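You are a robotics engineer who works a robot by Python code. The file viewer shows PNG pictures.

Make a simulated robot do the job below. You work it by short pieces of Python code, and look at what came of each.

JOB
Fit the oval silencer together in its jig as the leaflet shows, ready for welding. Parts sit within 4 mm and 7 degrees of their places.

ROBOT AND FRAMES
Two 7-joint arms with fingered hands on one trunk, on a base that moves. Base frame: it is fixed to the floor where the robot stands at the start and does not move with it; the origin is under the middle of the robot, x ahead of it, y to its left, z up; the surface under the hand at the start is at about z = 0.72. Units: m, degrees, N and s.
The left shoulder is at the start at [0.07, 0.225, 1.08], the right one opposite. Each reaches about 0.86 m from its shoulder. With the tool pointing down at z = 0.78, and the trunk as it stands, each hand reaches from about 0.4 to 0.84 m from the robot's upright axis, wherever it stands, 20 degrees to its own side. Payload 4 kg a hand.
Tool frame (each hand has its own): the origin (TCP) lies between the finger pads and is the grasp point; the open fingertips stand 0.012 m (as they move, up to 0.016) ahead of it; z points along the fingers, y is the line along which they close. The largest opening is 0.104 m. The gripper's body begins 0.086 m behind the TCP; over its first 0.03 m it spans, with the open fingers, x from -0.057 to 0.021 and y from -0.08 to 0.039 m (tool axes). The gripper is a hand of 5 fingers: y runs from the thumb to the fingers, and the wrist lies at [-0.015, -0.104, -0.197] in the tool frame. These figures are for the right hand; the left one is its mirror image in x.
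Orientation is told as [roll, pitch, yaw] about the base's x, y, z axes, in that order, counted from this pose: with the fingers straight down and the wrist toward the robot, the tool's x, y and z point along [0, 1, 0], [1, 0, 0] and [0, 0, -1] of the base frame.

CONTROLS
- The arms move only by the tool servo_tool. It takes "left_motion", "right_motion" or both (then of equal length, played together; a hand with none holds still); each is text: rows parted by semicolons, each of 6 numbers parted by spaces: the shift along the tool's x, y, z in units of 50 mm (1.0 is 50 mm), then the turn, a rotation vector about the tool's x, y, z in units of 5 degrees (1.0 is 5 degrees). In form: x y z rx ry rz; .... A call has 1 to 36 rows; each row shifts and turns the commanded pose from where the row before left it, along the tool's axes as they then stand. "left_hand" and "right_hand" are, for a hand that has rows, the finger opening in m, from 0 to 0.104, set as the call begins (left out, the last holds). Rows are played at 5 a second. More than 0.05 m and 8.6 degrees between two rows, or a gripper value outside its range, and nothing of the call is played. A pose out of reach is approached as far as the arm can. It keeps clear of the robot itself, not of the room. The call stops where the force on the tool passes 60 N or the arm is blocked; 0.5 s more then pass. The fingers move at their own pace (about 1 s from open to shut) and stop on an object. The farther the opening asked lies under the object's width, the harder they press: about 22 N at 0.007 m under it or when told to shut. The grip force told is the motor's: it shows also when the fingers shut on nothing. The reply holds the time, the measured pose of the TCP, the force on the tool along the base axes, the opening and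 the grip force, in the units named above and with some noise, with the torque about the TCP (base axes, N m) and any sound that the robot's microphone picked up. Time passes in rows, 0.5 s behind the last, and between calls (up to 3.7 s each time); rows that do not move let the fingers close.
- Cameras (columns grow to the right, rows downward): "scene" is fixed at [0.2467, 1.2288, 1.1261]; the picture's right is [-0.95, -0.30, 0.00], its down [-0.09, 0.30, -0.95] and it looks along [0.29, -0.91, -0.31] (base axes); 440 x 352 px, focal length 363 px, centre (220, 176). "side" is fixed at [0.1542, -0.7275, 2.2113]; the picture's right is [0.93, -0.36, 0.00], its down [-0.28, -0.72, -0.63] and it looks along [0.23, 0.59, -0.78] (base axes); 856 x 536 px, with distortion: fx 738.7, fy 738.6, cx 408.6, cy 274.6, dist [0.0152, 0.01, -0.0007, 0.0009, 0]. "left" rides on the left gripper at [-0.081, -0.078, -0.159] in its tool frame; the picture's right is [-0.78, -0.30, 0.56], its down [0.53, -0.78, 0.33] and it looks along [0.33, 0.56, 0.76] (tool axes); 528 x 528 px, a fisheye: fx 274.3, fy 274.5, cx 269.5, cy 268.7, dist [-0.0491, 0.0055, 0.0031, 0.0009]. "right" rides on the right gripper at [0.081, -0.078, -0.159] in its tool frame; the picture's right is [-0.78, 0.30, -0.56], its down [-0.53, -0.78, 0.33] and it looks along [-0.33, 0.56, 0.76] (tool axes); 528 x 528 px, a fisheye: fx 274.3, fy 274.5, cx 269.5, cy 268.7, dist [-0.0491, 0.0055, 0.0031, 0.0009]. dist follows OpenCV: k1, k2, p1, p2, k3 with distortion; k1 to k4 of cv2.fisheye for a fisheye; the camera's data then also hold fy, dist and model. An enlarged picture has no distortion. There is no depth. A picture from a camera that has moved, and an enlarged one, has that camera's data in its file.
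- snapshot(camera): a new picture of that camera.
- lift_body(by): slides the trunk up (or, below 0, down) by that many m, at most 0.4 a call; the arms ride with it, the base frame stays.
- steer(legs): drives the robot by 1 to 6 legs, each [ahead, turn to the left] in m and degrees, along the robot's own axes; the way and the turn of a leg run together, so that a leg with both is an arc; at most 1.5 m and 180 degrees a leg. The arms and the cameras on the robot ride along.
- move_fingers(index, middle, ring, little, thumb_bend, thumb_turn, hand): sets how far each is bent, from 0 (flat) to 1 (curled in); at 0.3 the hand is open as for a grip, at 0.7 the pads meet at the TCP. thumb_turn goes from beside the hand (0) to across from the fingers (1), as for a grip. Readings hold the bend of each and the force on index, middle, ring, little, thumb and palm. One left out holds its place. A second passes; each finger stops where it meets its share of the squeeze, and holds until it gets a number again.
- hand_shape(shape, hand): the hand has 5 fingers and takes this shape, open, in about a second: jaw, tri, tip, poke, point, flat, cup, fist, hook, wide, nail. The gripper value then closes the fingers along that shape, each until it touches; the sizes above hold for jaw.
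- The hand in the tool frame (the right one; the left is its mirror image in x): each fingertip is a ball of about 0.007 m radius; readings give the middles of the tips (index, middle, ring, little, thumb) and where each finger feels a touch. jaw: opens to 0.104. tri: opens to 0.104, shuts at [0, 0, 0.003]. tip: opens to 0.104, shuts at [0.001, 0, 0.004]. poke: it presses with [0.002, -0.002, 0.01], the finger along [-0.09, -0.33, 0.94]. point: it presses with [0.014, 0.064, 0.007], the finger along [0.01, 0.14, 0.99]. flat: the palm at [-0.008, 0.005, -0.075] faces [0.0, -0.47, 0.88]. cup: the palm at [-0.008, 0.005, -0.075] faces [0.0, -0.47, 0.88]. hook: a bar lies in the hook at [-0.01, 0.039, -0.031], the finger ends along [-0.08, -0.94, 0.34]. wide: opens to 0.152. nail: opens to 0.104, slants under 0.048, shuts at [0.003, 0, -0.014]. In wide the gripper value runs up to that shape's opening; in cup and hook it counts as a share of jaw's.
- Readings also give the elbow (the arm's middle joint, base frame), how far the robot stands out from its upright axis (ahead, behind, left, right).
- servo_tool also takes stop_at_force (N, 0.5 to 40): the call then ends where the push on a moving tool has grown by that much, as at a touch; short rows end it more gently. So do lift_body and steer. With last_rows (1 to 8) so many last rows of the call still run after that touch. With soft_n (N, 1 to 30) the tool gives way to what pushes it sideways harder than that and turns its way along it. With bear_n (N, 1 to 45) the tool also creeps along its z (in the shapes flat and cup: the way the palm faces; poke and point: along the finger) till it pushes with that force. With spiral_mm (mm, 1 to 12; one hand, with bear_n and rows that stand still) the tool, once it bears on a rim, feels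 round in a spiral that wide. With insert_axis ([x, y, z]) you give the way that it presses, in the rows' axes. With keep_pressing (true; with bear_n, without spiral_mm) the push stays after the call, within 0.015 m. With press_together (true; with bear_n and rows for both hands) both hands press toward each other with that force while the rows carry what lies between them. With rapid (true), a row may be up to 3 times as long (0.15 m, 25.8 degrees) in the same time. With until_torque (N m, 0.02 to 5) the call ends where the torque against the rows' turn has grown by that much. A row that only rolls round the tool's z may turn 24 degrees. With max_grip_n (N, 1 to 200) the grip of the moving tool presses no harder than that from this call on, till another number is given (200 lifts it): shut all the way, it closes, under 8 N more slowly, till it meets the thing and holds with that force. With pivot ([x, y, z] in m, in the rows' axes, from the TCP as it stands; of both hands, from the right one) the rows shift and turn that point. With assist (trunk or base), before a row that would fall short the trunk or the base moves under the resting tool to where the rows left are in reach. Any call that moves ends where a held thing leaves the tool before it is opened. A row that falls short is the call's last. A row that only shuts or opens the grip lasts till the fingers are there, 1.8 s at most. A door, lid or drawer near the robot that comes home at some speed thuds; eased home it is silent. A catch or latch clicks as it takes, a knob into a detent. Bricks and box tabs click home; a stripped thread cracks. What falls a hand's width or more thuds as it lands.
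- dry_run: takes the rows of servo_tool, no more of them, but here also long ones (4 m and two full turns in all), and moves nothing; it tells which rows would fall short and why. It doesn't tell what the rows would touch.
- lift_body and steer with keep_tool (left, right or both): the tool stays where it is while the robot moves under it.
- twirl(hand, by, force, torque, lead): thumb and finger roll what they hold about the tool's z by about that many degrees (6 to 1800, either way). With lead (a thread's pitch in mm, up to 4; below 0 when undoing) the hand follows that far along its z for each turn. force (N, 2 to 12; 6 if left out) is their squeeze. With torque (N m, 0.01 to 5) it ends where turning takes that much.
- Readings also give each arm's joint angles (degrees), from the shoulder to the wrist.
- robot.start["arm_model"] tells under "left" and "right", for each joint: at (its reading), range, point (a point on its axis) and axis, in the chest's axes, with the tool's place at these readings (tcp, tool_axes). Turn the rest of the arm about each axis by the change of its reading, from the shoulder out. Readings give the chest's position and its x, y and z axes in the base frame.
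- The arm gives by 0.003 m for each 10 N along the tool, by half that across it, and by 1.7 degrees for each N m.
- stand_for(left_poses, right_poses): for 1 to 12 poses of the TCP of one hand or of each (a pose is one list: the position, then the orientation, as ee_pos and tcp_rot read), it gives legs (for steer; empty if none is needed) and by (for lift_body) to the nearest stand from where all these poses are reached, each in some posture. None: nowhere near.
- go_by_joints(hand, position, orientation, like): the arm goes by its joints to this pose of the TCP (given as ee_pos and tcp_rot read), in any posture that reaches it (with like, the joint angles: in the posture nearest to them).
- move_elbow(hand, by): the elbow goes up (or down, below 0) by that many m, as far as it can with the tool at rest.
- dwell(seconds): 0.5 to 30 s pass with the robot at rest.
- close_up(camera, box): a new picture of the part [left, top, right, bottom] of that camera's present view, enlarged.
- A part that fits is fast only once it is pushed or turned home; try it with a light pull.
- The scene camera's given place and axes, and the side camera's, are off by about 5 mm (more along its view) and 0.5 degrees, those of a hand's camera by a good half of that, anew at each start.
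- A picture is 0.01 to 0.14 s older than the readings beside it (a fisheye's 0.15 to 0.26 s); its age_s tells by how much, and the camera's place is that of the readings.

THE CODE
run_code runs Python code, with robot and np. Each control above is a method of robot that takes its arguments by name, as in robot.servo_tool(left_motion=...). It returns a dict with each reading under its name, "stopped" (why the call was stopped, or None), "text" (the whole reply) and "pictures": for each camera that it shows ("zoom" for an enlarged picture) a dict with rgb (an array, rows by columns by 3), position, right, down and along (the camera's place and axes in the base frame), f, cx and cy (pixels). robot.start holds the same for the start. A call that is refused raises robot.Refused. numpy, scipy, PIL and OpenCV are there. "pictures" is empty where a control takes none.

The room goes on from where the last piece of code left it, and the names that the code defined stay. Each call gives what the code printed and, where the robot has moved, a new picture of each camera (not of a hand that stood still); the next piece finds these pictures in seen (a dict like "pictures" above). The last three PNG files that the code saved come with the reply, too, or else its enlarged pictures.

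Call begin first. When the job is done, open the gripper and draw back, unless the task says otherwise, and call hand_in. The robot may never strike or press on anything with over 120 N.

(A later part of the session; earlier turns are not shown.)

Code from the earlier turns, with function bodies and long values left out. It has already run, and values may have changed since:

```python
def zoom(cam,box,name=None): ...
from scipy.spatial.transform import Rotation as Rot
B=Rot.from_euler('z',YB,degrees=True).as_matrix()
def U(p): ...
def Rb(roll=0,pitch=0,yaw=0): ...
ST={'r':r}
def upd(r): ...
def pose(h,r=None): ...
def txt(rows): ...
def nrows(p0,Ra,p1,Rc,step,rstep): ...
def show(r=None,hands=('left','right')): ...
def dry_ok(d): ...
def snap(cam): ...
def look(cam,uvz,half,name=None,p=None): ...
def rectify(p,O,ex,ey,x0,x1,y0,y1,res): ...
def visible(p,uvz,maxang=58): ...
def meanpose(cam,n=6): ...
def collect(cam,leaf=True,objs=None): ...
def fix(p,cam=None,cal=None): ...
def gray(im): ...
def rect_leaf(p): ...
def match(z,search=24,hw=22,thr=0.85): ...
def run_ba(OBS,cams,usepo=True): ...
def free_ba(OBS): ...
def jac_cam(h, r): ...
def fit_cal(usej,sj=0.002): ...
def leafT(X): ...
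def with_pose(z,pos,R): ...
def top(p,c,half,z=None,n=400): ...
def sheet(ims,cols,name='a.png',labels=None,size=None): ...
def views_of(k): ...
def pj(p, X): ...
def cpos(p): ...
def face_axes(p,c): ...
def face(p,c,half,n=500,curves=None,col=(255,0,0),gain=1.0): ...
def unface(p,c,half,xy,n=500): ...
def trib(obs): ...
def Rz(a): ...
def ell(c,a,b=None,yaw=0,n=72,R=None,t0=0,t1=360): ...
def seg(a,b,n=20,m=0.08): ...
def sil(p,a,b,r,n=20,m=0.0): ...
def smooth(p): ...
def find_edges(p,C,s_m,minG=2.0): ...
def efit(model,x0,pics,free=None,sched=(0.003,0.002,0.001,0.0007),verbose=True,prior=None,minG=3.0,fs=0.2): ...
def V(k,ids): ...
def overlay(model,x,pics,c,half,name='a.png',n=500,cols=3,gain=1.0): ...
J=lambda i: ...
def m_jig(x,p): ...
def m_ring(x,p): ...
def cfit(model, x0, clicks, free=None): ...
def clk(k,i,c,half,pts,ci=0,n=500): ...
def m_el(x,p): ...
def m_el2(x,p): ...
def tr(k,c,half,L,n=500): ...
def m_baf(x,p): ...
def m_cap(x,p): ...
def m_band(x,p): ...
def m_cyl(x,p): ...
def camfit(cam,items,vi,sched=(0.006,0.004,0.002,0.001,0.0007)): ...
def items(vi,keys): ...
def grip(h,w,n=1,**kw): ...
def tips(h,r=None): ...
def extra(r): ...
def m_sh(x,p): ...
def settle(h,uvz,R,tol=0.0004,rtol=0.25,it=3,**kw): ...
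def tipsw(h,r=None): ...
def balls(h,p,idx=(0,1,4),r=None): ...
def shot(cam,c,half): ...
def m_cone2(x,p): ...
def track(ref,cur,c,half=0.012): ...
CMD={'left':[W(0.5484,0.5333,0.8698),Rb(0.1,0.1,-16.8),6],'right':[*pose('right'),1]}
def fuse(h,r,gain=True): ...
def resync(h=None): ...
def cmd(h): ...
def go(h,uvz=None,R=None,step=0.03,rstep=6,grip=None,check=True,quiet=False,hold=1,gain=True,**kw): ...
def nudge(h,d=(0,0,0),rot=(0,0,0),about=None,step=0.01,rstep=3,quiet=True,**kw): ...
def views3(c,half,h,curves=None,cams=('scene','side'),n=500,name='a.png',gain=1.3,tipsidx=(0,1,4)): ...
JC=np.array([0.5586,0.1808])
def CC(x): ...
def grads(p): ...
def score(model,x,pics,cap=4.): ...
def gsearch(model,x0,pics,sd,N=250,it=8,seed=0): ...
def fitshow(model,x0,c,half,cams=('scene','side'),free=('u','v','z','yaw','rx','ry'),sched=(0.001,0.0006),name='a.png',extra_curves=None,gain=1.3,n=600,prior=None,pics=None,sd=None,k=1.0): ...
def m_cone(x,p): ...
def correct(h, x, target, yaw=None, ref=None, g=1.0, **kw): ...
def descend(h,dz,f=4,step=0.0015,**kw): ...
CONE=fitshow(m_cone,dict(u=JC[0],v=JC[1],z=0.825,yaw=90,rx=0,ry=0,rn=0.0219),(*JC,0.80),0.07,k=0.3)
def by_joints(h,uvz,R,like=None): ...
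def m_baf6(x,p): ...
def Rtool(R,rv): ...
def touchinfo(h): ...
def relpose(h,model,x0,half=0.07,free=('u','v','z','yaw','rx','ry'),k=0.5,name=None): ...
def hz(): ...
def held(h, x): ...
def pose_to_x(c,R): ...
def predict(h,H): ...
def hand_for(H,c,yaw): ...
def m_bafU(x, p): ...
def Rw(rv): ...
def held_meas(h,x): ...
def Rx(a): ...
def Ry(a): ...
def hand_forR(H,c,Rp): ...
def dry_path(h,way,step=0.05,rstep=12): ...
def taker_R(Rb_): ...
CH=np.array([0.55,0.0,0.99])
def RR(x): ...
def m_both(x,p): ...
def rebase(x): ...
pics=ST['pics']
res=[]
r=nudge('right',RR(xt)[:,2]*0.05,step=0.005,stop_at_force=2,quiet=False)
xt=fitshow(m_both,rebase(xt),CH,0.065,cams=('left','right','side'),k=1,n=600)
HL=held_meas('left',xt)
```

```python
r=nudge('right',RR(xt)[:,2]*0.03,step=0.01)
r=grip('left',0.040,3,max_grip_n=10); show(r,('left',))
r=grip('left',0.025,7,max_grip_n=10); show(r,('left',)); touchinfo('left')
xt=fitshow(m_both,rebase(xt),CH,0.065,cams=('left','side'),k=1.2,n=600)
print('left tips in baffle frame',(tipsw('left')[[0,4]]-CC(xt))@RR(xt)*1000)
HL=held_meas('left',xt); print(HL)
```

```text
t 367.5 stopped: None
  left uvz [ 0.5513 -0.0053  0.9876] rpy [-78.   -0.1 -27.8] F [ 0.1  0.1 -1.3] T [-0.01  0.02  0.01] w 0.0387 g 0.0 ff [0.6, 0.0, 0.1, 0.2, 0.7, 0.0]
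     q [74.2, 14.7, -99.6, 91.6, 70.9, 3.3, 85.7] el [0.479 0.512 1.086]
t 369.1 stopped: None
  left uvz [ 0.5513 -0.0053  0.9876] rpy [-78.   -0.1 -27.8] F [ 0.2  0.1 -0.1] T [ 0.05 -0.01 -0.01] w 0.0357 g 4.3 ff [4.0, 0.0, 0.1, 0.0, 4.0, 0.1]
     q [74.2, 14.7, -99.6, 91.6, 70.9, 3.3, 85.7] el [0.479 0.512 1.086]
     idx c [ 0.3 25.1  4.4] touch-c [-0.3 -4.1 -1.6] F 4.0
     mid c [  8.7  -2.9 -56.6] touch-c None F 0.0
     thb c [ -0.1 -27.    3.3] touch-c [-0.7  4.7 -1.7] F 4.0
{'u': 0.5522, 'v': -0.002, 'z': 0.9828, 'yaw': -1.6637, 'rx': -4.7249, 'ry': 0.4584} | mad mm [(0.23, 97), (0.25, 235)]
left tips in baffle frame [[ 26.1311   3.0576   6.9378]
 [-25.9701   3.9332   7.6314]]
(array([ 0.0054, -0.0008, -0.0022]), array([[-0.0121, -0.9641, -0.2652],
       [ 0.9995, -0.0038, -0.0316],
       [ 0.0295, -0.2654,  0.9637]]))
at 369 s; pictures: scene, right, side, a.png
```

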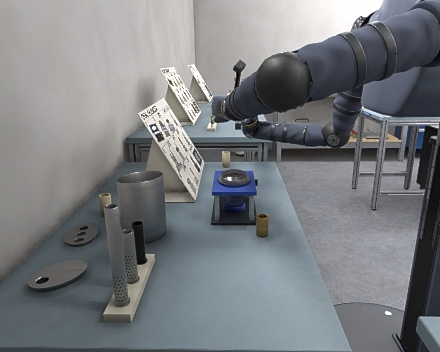

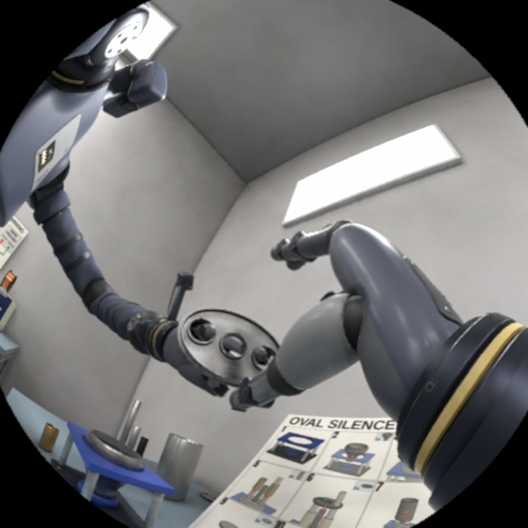

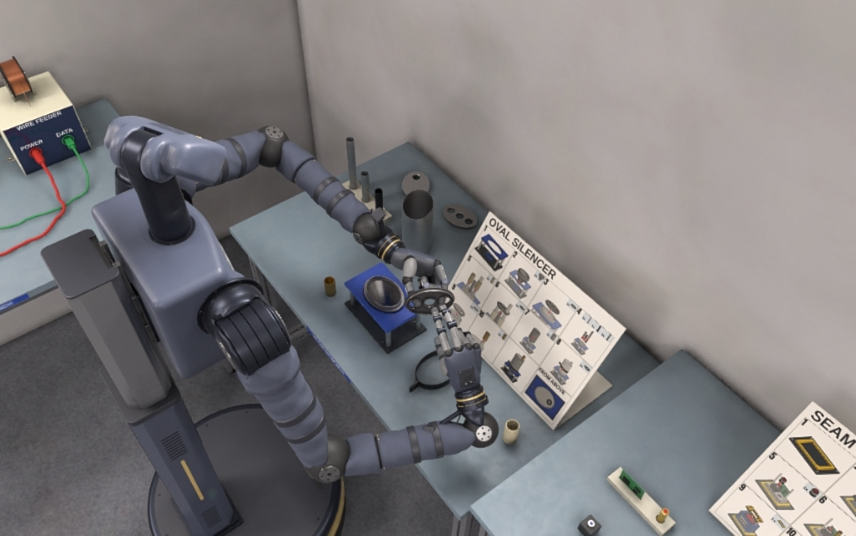

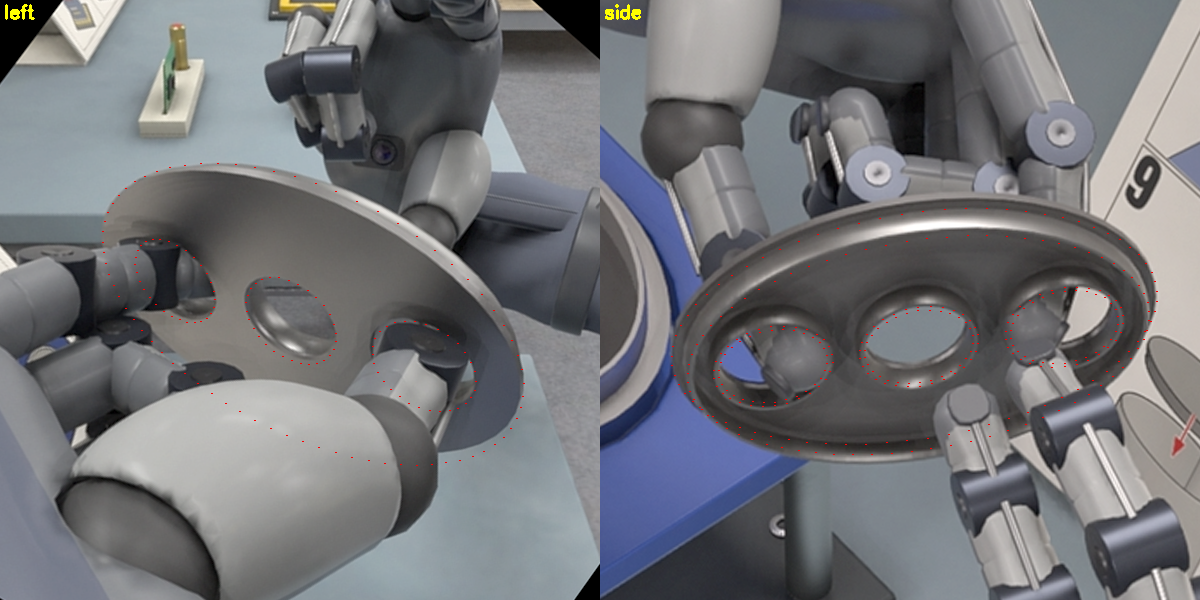

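```python
RD=np.array([[0,-1,0],[-1,0,0],[0,0,-1.]]).T   # baffle flange up, long axis along -v
pA,RA=CMD['left'][:2]; pA=U(pA); RA=RA.copy()
RE=Rb(0,0,-90); RE=Rtool(RE,[0,8,0]); print(np.round((B.T@RE)@HL[1],2))
pE=np.array([0.5584,0.1809,0.875])
rv=Rot.from_matrix(RA.T@RE).as_rotvec()
way=[(pA+(pE-pA)*s+np.array([0,0,0.02*np.sin(np.pi*s)]),RA@Rot.from_rotvec(rv*s).as_matrix()) for s in(0.35,0.7,1.0)]
print(dry_path('left',way))
box=[200,230,380,410]
def hzl(): return zoom('left',box)['rgb']
ims=[hzl()]
for p_,R_ in way:
    r=go('left',p_,R_,step=0.006,rstep=2.5,hold=2); touchinfo('left'); ims.append(hzl())
    if r['stopped'] or r['left_grip_force']<2.5: break
sheet(ims,2)
```

```text
[[-0.01 -0.99 -0.13]
 [-1.    0.    0.03]
 [-0.03  0.13 -0.99]]
(9, 'every row is in reach')
t 372.6 stopped: None
  left uvz [0.553  0.0597 0.965 ] rpy [-49.1 -11.2 -48.4] F [-0.2  0.2  0.3] T [0.01 0.01 0.  ] w 0.0352 g 4.4 ff [3.9, 0.1, 0.0, 0.0, 4.2, 0.0]
     q [102.0, 11.3, -128.4, 91.2, 46.3, 19.8, 102.1] el [0.49  0.496 1.238]
     idx c [ 0.3 25.1  4.4] touch-c [-1.2 -3.6 -1.1] F 3.9
     mid c [  8.7  -2.9 -56.6] touch-c None F 0.1
     thb c [ -1.  -26.8   3.2] touch-c [-0.3  4.6 -1.1] F 4.2
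t 376.1 stopped: None
  left uvz [0.557  0.1261 0.9257] rpy [-16.8 -10.9 -72.8] F [ 0.   0.2 -0. ] T [-0.01  0.   -0.02] w 0.0352 g 4.6 ff [3.9, 0.0, 0.1, 0.0, 4.1, 0.1]
     q [111.8, 9.9, -136.8, 95.8, 23.3, 17.3, 97.2] el [0.478 0.491 1.288]
     idx c [ 0.3 25.1  4.4] touch-c [-1.  -4.1 -1.7] F 3.9
     mid c [  8.7  -2.9 -56.6] touch-c None F 0.0
     thb c [  0.4 -27.    3. ] touch-c [-2.3  4.7 -1.5] F 4.1
t 379.2 stopped: None
  left uvz [0.5581 0.1811 0.876 ] rpy [  8.1   0.1 -90.2] F [ 0.1  0.1 -0.3] T [-0.04  0.01 -0.01] w 0.0352 g 4.1 ff [4.0, 0.0, 0.0, 0.0, 3.9, 0.0]
     q [116.3, 6.3, -144.0, 104.5, 11.1, 4.0, 84.4] el [0.469 0.469 1.307]
     idx c [ 0.3 25.1  4.4] touch-c [-1.4 -3.8 -1.8] F 4.0
     mid c [  8.7  -2.9 -56.6] touch-c None F 0.0
     thb c [  0.4 -27.    3. ] touch-c [-2.1  5.9 -0.9] F 3.9
at 379 s; pictures: scene, left, side, a.png
```

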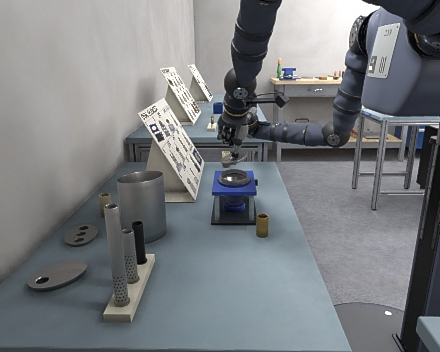

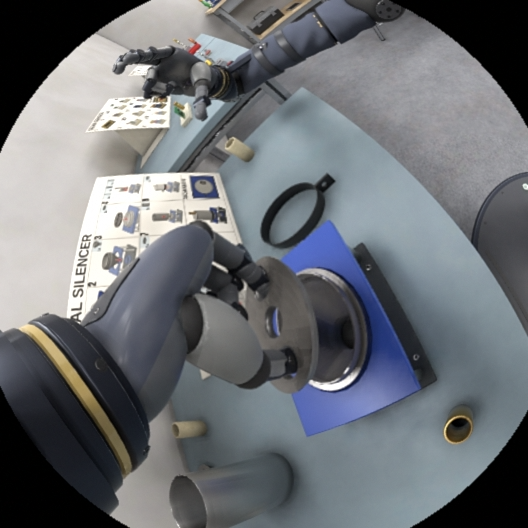

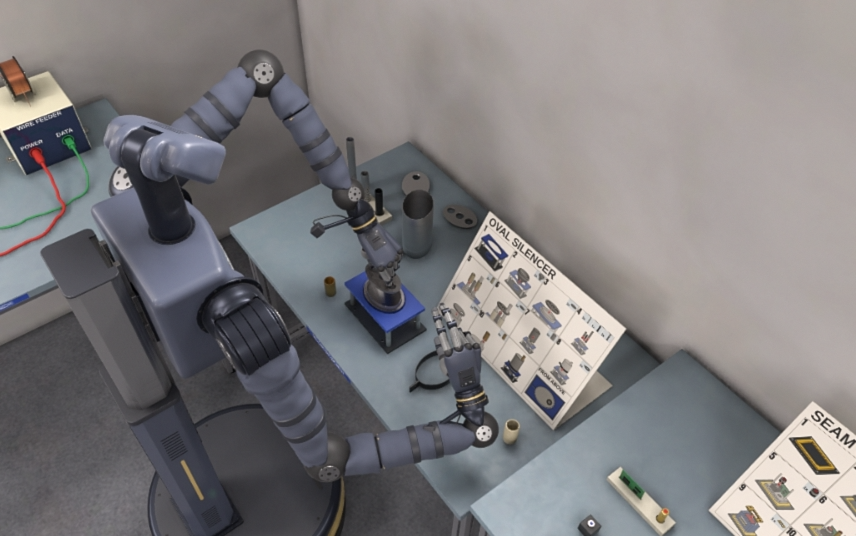

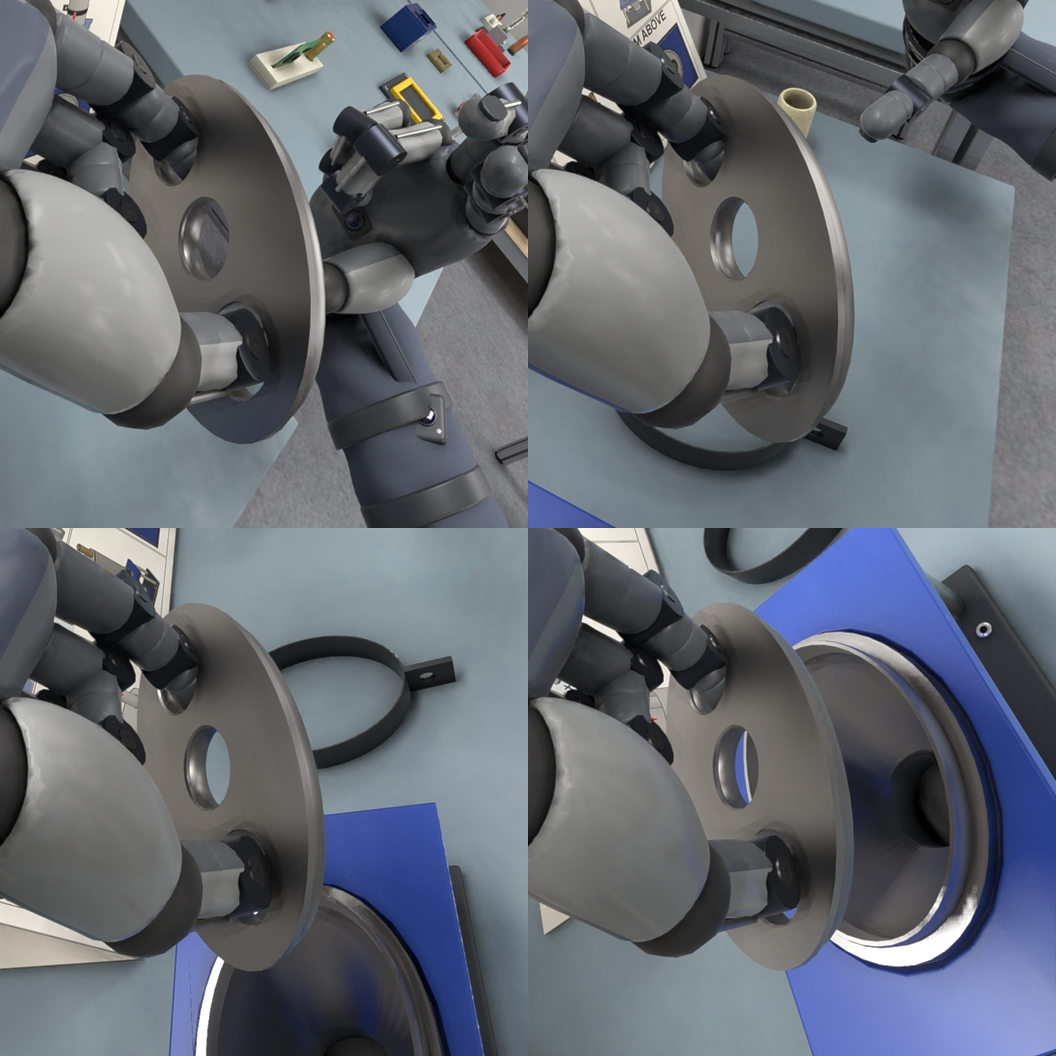

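```python
def m_bafS(x,p):  # flange up, with the lower edge of the skirt on the near side
    c=CC(x);R=RR(x); out=m_baf6(x,p)
    d=(cpos(p)-c)@R; el=np.degrees(np.arctan2(d[2],np.hypot(d[0],d[1]))); az=np.degrees(np.arctan2(d[1]*0.0348,d[0]*0.0507))
    if el<35: out.append(ell(c-0.0074*R[:,2],0.0505,0.0346,R=R,n=30,t0=az-75,t1=az+75))
    return out
def multi(model,x0,pics,key,vals,sd,N=150):
    res=[]
    for a in vals:
        xx=gsearch(model,dict(x0,**{key:a}),pics,sd,N=N,it=7); res.append((score(model,xx,pics),a,xx))
    print([(round(s),a) for s,a,_ in res]); return max(res,key=lambda t:t[0])[2]
c=(0.56,0.181,0.865)
pics=[shot(c_,c,0.07) for c_ in('scene','side','left')]
xx=multi(m_bafS,dict(u=0.563,v=0.181,z=0.878,yaw=90,rx=0,ry=0),pics,'ry',[0,8,16,24],dict(u=0.002,v=0.002,z=0.002,yaw=2,rx=2,ry=3))
x=fitshow(m_bafS,xx,c,0.065,pics=pics,k=0.3)
```

```text
[(204, 0), (257, 8), (252, 16), (251, 24)]
{'u': 0.5598, 'v': 0.1823, 'z': 0.8758, 'yaw': 90.4005, 'rx': 1.4692, 'ry': 18.1474} | mad mm [(0.25, 139), (0.15, 116), (0.33, 65)]
at 379 s; pictures: a.png
```

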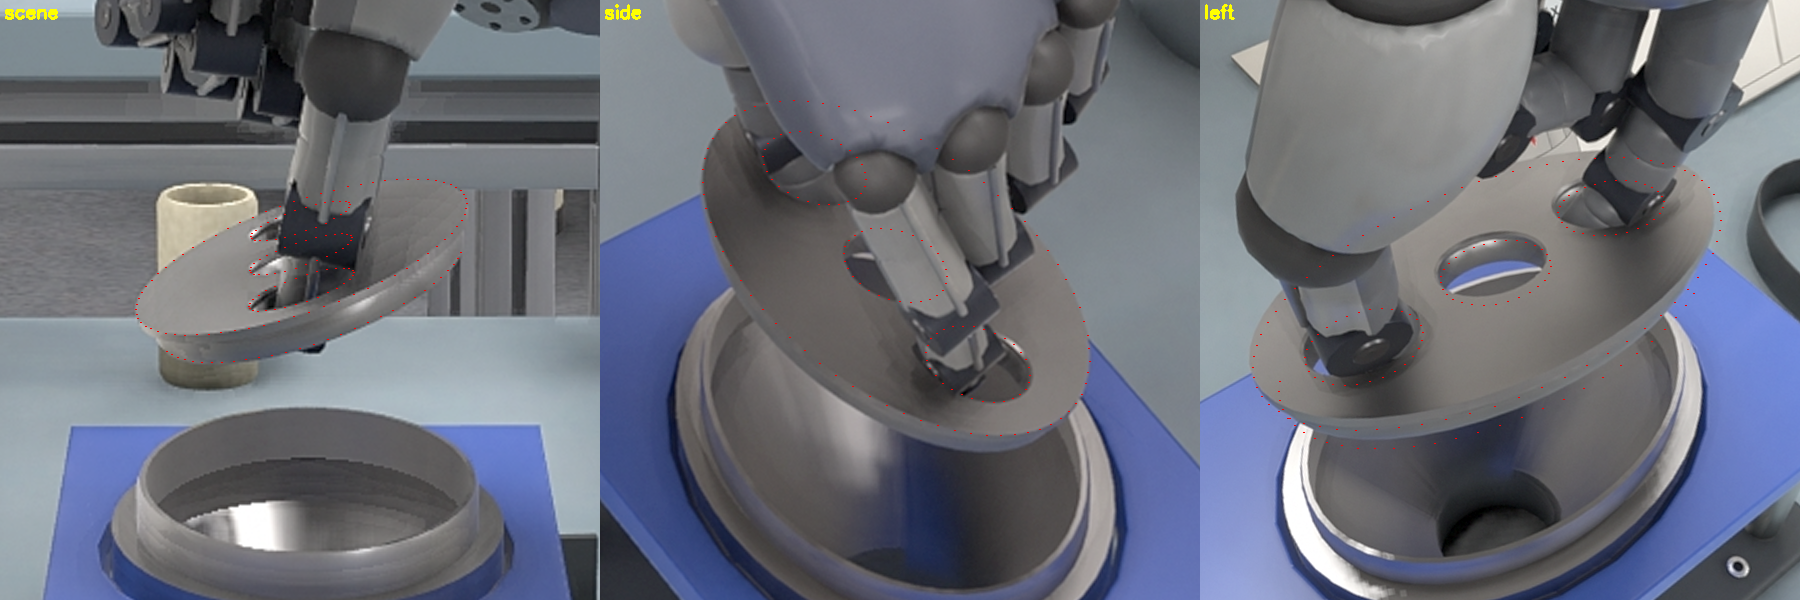

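```python
x=fitshow(m_bafS,x,c,0.065,pics=pics[:2],k=0.3,name=None)
H=held('left',x); p_,R_=hand_for(H,(CONE['u'],CONE['v'],0.850),90.3); print(dry_path('left',[(p_,R_)],0.01,3))
r=go('left',p_,R_,step=0.004,rstep=2,hold=3,gain=False)
x=fitshow(m_bafS,predict('left',H),(*JC,0.84),0.06,cams=('scene','side'),n=700)
```

```text
{'u': 0.5597, 'v': 0.1822, 'z': 0.8758, 'yaw': 90.6017, 'rx': 1.4293, 'ry': 18.2828} | mad mm [(0.3, 137), (0.11, 113)]
(7, 'every row is in reach')
t 381.9 stopped: None
  left uvz [0.5567 0.179  0.8494] rpy [ 26.3  -1.6 -90.6] F [-0.1  0.  -0.1] T [-0.01 -0.01 -0.01] w 0.0352 g 4.3 ff [3.7, 0.0, 0.0, 0.0, 3.8, 0.0]
     q [106.8, 11.9, -138.6, 114.0, 4.2, -24.2, 71.1] el [0.485 0.503 1.262]
{'u': 0.5588, 'v': 0.1808, 'z': 0.8503, 'yaw': 90.5784, 'rx': -0.1487, 'ry': -0.9199} | mad mm [(0.19, 161), (0.17, 85)]
at 382 s; pictures: scene, left, side, a.png
```

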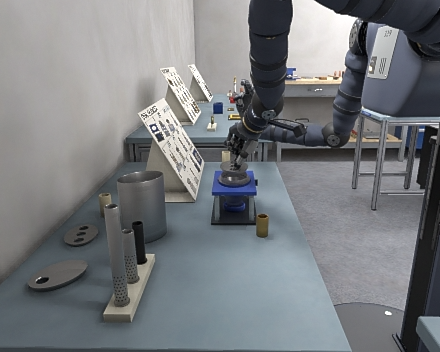

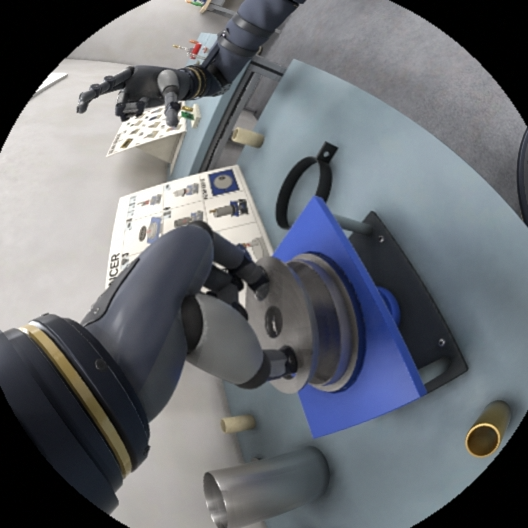

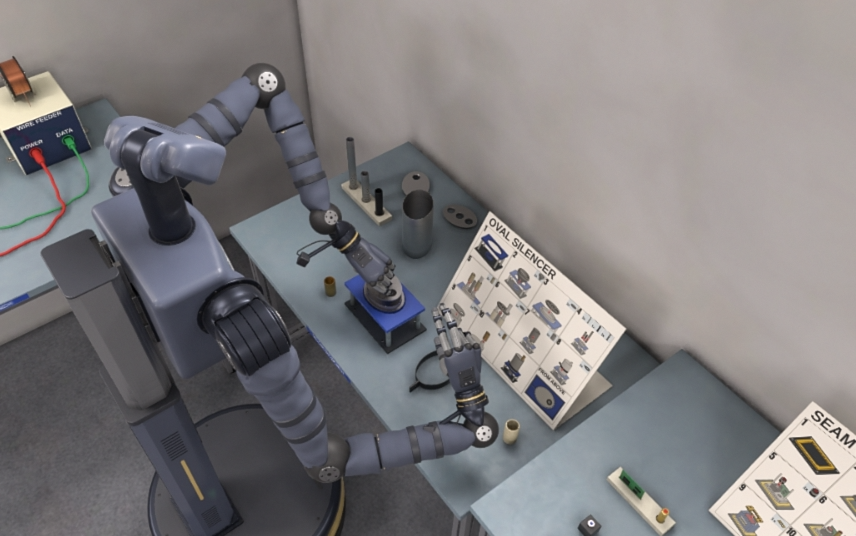

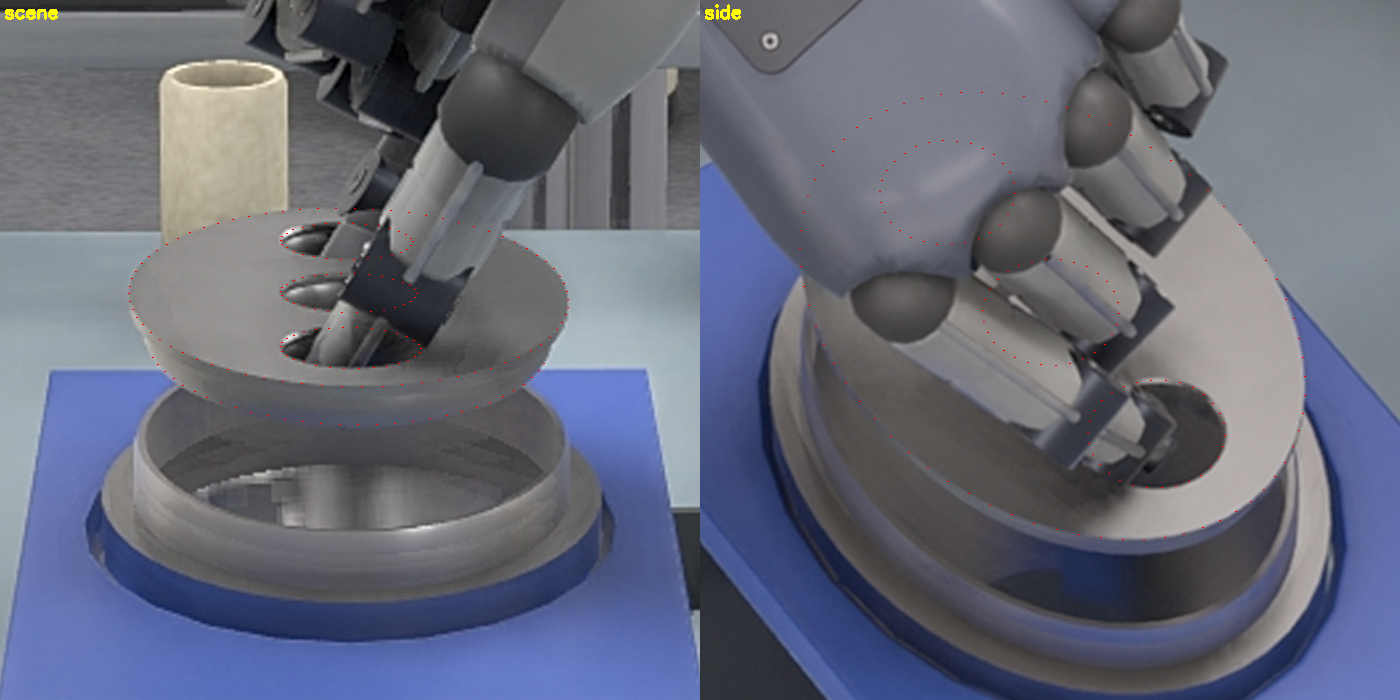

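```python
r=correct('left',x,(CONE['u'],CONE['v'],0.836),90.4,step=0.003,hold=2,stop_at_force=3)
x=fitshow(m_bafS,dict(u=CONE['u'],v=CONE['v'],z=0.836,yaw=90.4,rx=0,ry=0),(*JC,0.83),0.06,cams=('scene','side'),n=700,k=0.5,name='b.png')
r=correct('left',x,(CONE['u'],CONE['v'],x['z']),90.4,g=0.5)
st=descend('left',0.011,2.5,step=0.0008); touchinfo('left')
x=fitshow(m_baf6,dict(u=CONE['u'],v=CONE['v'],z=0.828,yaw=90.4,rx=0,ry=0),(*JC,0.83),0.06,cams=('scene','side'),n=700,k=0.7)
```

```text
correct d mm [ -0.4   0.1 -14.3] rot [ 0.15  0.92 -0.18]
{'u': 0.5582, 'v': 0.1818, 'z': 0.8362, 'yaw': 90.7381, 'rx': 0.4571, 'ry': 0.2885} | mad mm [(0.14, 160), (0.1, 82)]
correct d mm [ 0.2 -1.   0. ] rot [-0.23 -0.14 -0.17]
stopped: None
t 387.9 stopped: None
  left uvz [0.5574 0.1784 0.8247] rpy [ 25.3  -1.5 -90.9] F [-0.1  0.5  1.9] T [-0.01  0.    0.02] w 0.0356 g 4.1 ff [4.0, 0.0, 0.1, 0.1, 4.4, 0.0]
     q [101.4, 13.2, -136.9, 111.1, 5.9, -23.3, 65.4] el [0.488 0.508 1.228]
     idx c [ 0.3 25.1  4.4] touch-c [-2. -4. -1.] F 4.0
     mid c [  8.7  -2.9 -56.6] touch-c None F 0.0
     thb c [ -0.3 -26.6   3.1] touch-c [-0.4  6.  -1.4] F 4.4
{'u': 0.5583, 'v': 0.1803, 'z': 0.8269, 'yaw': 90.1396, 'rx': 0.2121, 'ry': 0.0635} | mad mm [(0.13, 134), (0.1, 81)]
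at 388 s; pictures: scene, left, side, b.png, a.png
```

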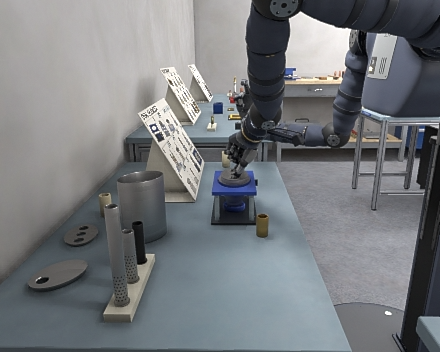

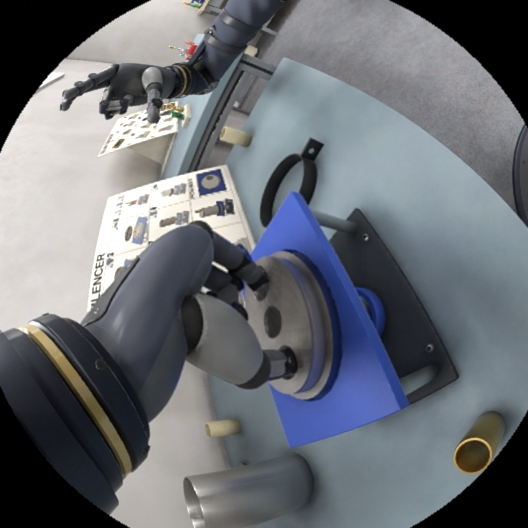

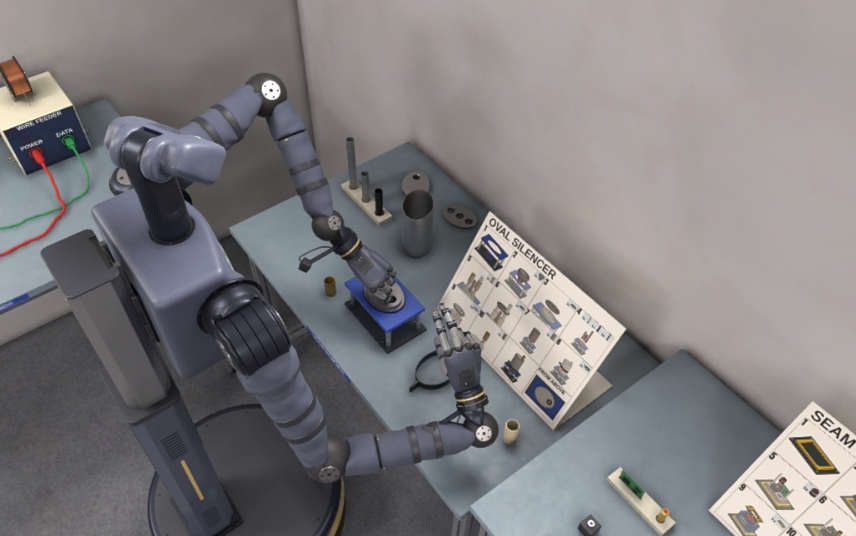

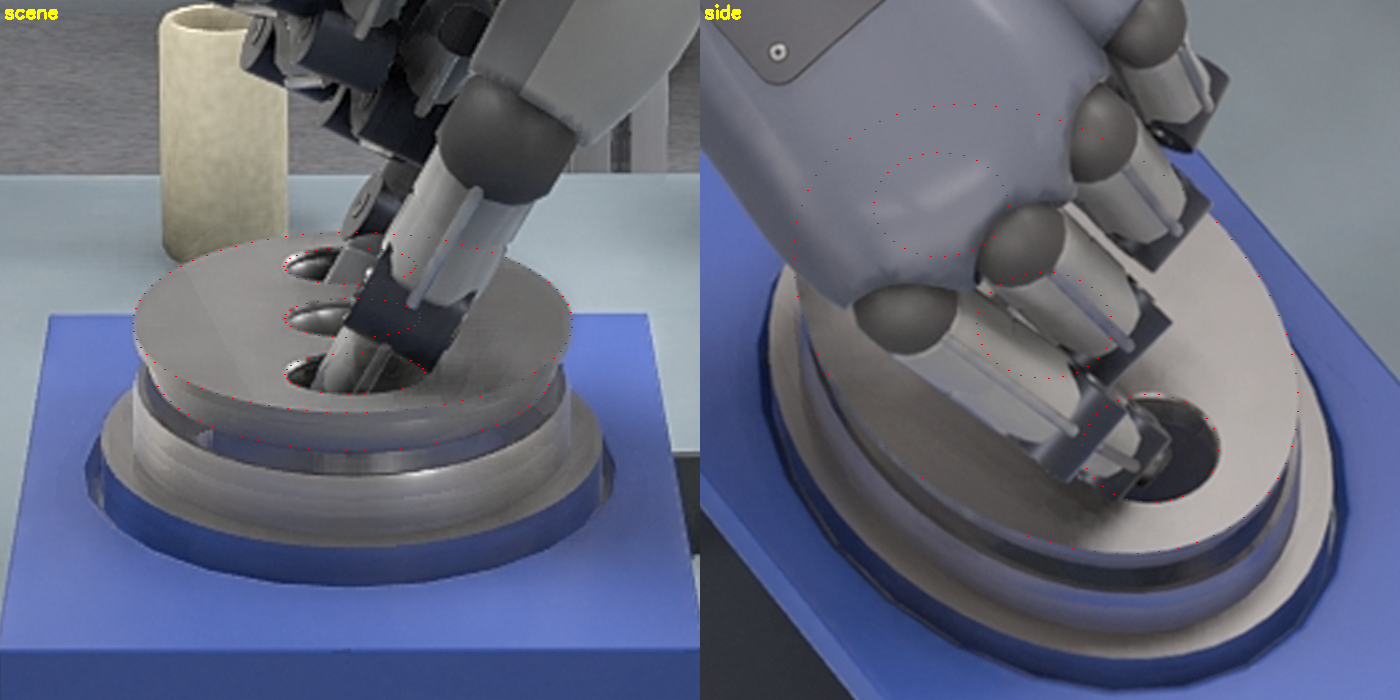

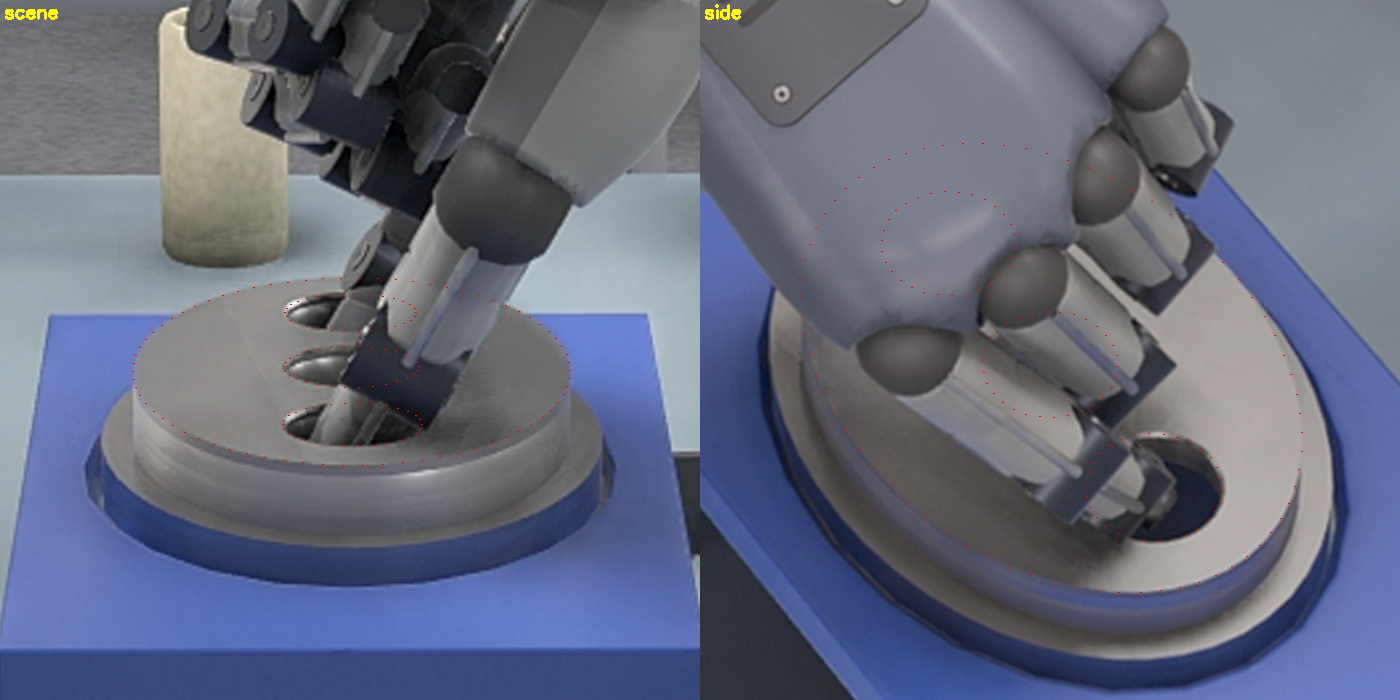

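```python
BAF1=dict(x); print((tipsw('left')[[0,4]]-CC(x))*1000)
r=grip('left',0.045,4); show(r,('left',)); touchinfo('left'); print((tipsw('left')[[0,4]]-CC(x))*1000)
_=views3((*JC,0.83),0.05,'left',None,('scene','side'),n=600,tipsidx=(0,4))
```

```text
[[  0.787  -27.0929  -5.4056]
 [  0.5013  24.6243  -5.8404]]
t 389.5 stopped: None
  left uvz [0.5578 0.1783 0.8245] rpy [ 25.2  -1.5 -90.8] F [0.5 0.  1.2] T [0.02 0.04 0.02] w 0.045 g 0.1 ff [1.5, 0.1, 0.1, 0.0, 1.5, 0.0]
     q [101.4, 13.2, -136.9, 111.0, 5.9, -23.2, 65.4] el [0.488 0.508 1.228]
     idx c [-0.4 28.2  4.1] touch-c [-6.4 10.1 -9.2] F 1.5
     mid c [  8.7  -2.9 -56.6] touch-c None F 0.1
     thb c [  0.4 -31.2   3.5] touch-c [ -6.6  -8.3 -11. ] F 1.5
[[  0.5018 -30.3121  -5.5548]
 [  1.7996  29.0783  -6.2265]]
at 390 s; pictures: scene, left, side, a.png
```

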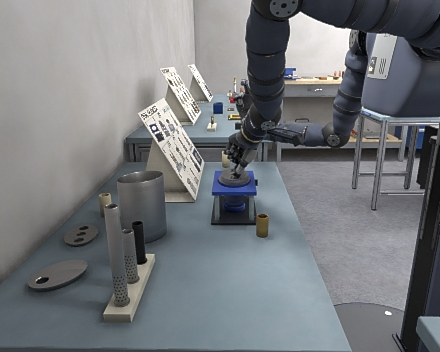

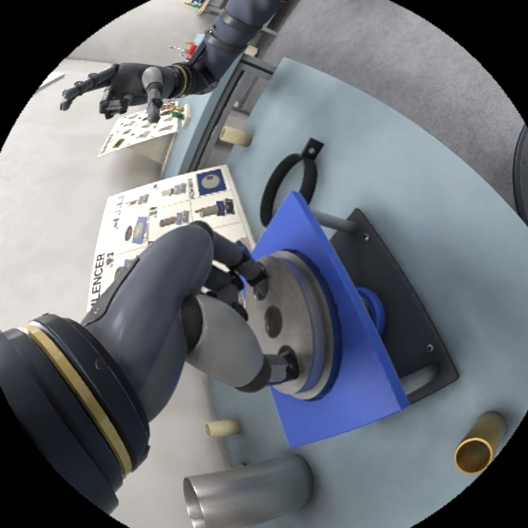

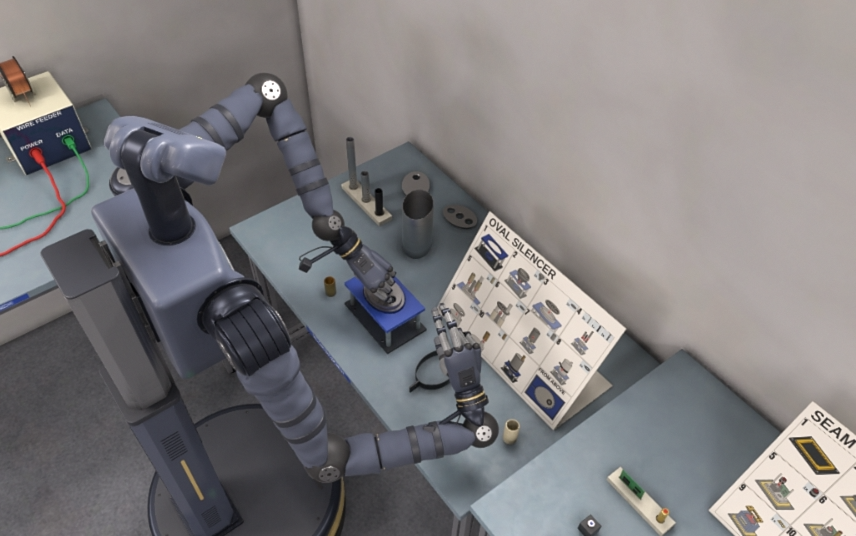

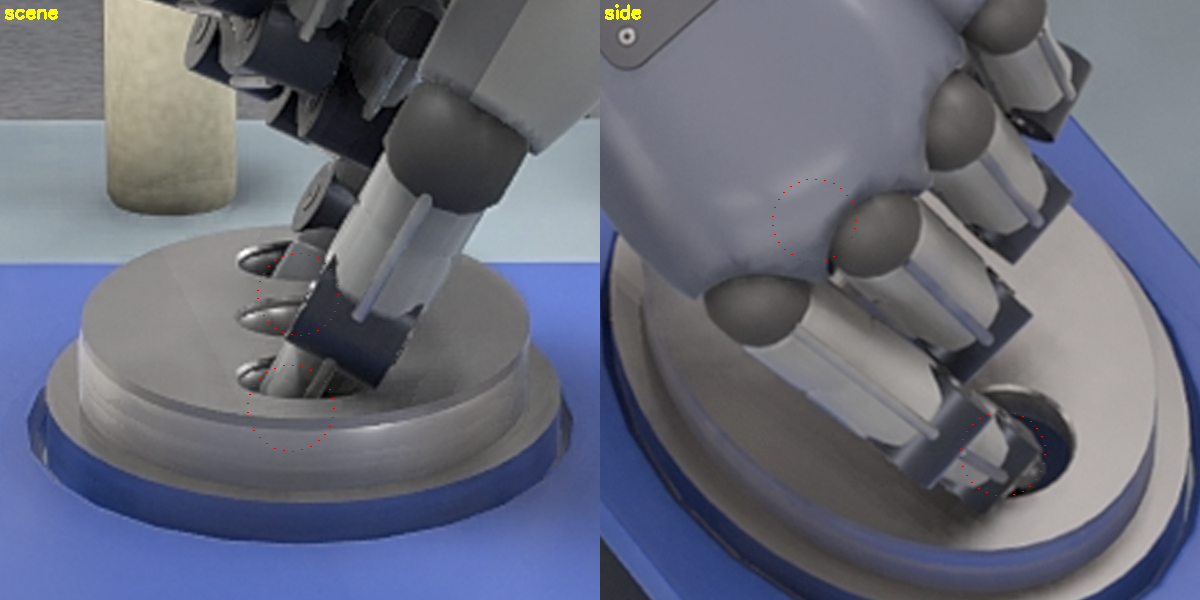

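```python
for d_ in[(0.0006,0,0.003),(0,0,0.003),(0,0,0.004),(0,0,0.008)]:
    r=nudge('left',d_,step=0.001,hold=2); print(np.round(U(r['left_mean force']),1),r['left_finger forces'])
    if U(r['left_mean force'])[2]<-0.7: break
else:
    r=nudge('left',(0,0,0.05),step=0.01,quiet=False)
x=fitshow(m_baf6,BAF1,(*JC,0.83),0.06,cams=('scene','side'),n=600,k=0.5)
```

```text
[-0.1 -0.3 -0.1] [0.0, 0.0, 0.0, 0.0, 0.1, 0.0]
[ 0.1 -0.3 -0.2] [0.0, 0.0, 0.1, 0.1, 0.0, 0.0]
[-0.4  0.3 -0.5] [0.0, 0.0, 0.1, 0.0, 0.1, 0.0]
[-0.  -0.1  0.2] [0.1, 0.1, 0.0, 0.0, 0.0, 0.1]
t 397.1 stopped: None
  left uvz [0.5578 0.1788 0.8916] rpy [ 25.2  -1.5 -91. ] F [ 0.2 -0.5  0. ] T [0.01 0.02 0.02] w 0.0438 g 0.0 ff [0.0, 0.0, 0.0, 0.0, 0.0, 0.0]
     q [113.6, 13.3, -136.9, 116.4, 14.2, -19.9, 65.6] el [0.473 0.508 1.295]
{'u': 0.5579, 'v': 0.1803, 'z': 0.8269, 'yaw': 90.6003, 'rx': 0.1108, 'ry': 0.2597} | mad mm [(0.12, 160), (0.11, 153)]
at 397 s; pictures: scene, left, side, a.png
```

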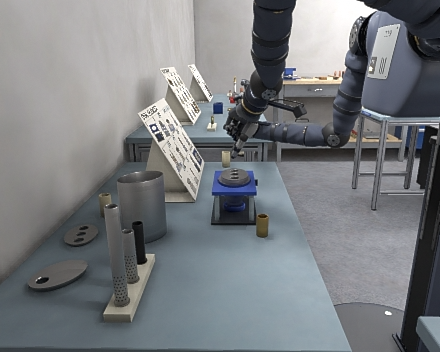

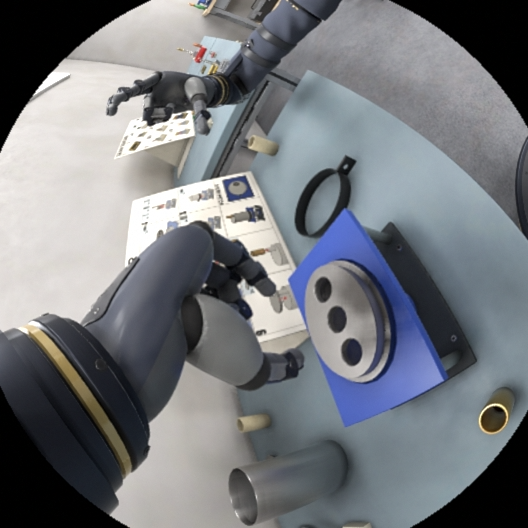

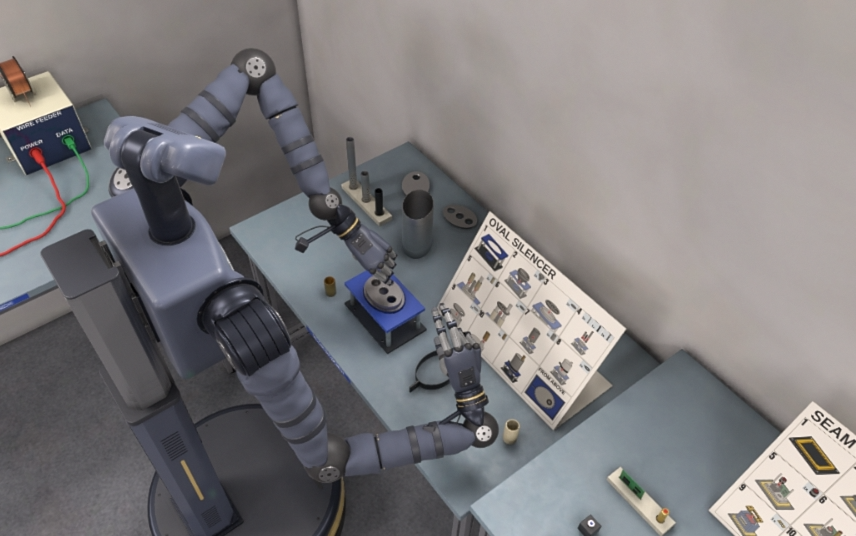

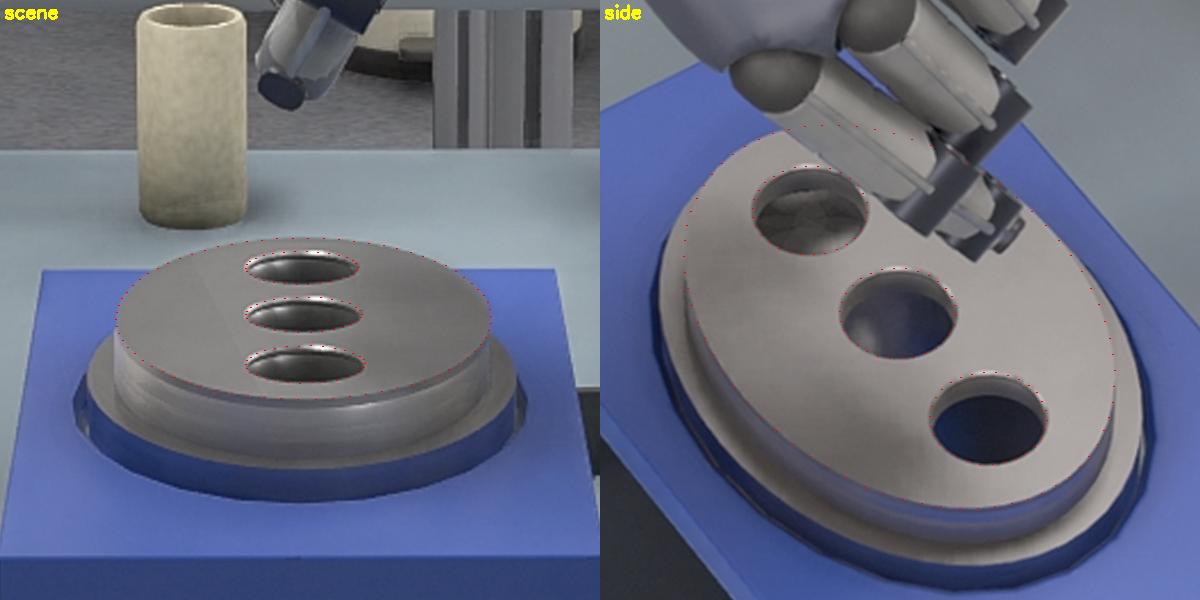

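```python
BAF1=dict(x)
r=go('left',(0.57,0.25,0.99),Rb(0,0,-60),step=0.02,rstep=5)
r=go('left',(0.60,0.45,1.03),Rb(0,0,-15),step=0.025,rstep=5)
way=[((0.53,-0.08,1.03),Rw([-50,0,0])@CMD['right'][1]),((0.50,-0.15,1.05),Rb(0,0,50)),((0.47,-0.28,1.08),Rb(0,0,0))]
print(dry_path('right',way))
for p_,R_ in way: r=go('right',p_,R_,step=0.02,rstep=5)
upd(robot.hand_shape(shape='tri',hand='right')); upd(robot.hand_shape(shape='tri',hand='left'))
```

```text
t 400.9 stopped: None
  left uvz [0.5693 0.251  0.9906] rpy [ -0.1   0.2 -60.1] F [ 1.  -0.2 -0.8] T [ 0.01 -0.   -0.01] w 0.0438 g 0.0 ff [0.1, 0.1, 0.0, 0.1, 0.1, 0.1]
     q [84.9, 39.9, -82.7, 115.5, 77.7, -59.9, 17.6] el [0.431 0.643 1.163]
t 403.5 stopped: None
  left uvz [0.6    0.4504 1.0306] rpy [ -0.2   0.1 -14.8] F [-0.3 -0.1  0.5] T [ 0.03 -0.02  0.02] w 0.0438 g 0.0 ff [0.0, 0.0, 0.0, 0.0, 0.0, 0.0]
     q [89.0, 65.9, -79.7, 122.8, 69.4, -70.8, 45.1] el [0.322 0.739 1.185]
(15, 'every row is in reach')
t 405.8 stopped: None
  right uvz [ 0.5311 -0.0808  1.0295] rpy [-15.8 -43.2  92.7] F [-0.6  0.3 -0.2] T [-0.    0.02  0.  ] w 0.104 g 0.1 ff [0.1, 0.1, 0.0, 0.0, 0.1, 0.1]
     q [10.5, 45.9, 17.7, 98.9, 126.0, -91.1, -72.1] el [ 0.227 -0.245  0.959]
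t 408.6 stopped: None
  right uvz [ 0.5006 -0.1502  1.0509] rpy [ 0.2 -0.1 50.2] F [-0.5  0.1 -0.3] T [ 0.02  0.   -0.01] w 0.104 g 0.2 ff [0.1, 0.1, 0.0, 0.0, 0.0, 0.0]
     q [-1.6, 75.5, 25.9, 116.5, 103.6, -84.4, -24.5] el [ 0.183 -0.324  1.108]
t 411.2 stopped: None
  right uvz [ 0.4697 -0.2802  1.0796] rpy [ 0.2 -0.1 -0.3] F [-0.4 -1.   0.4] T [ 0.01 -0.    0.02] w 0.104 g 0.0 ff [0.1, 0.1, 0.1, 0.1, 0.0, 0.1]
     q [-9.7, 63.7, 54.0, 117.7, 76.1, -101.5, 6.3] el [ 0.158 -0.306  1.047]
at 413 s; pictures: scene, right, left, side
```

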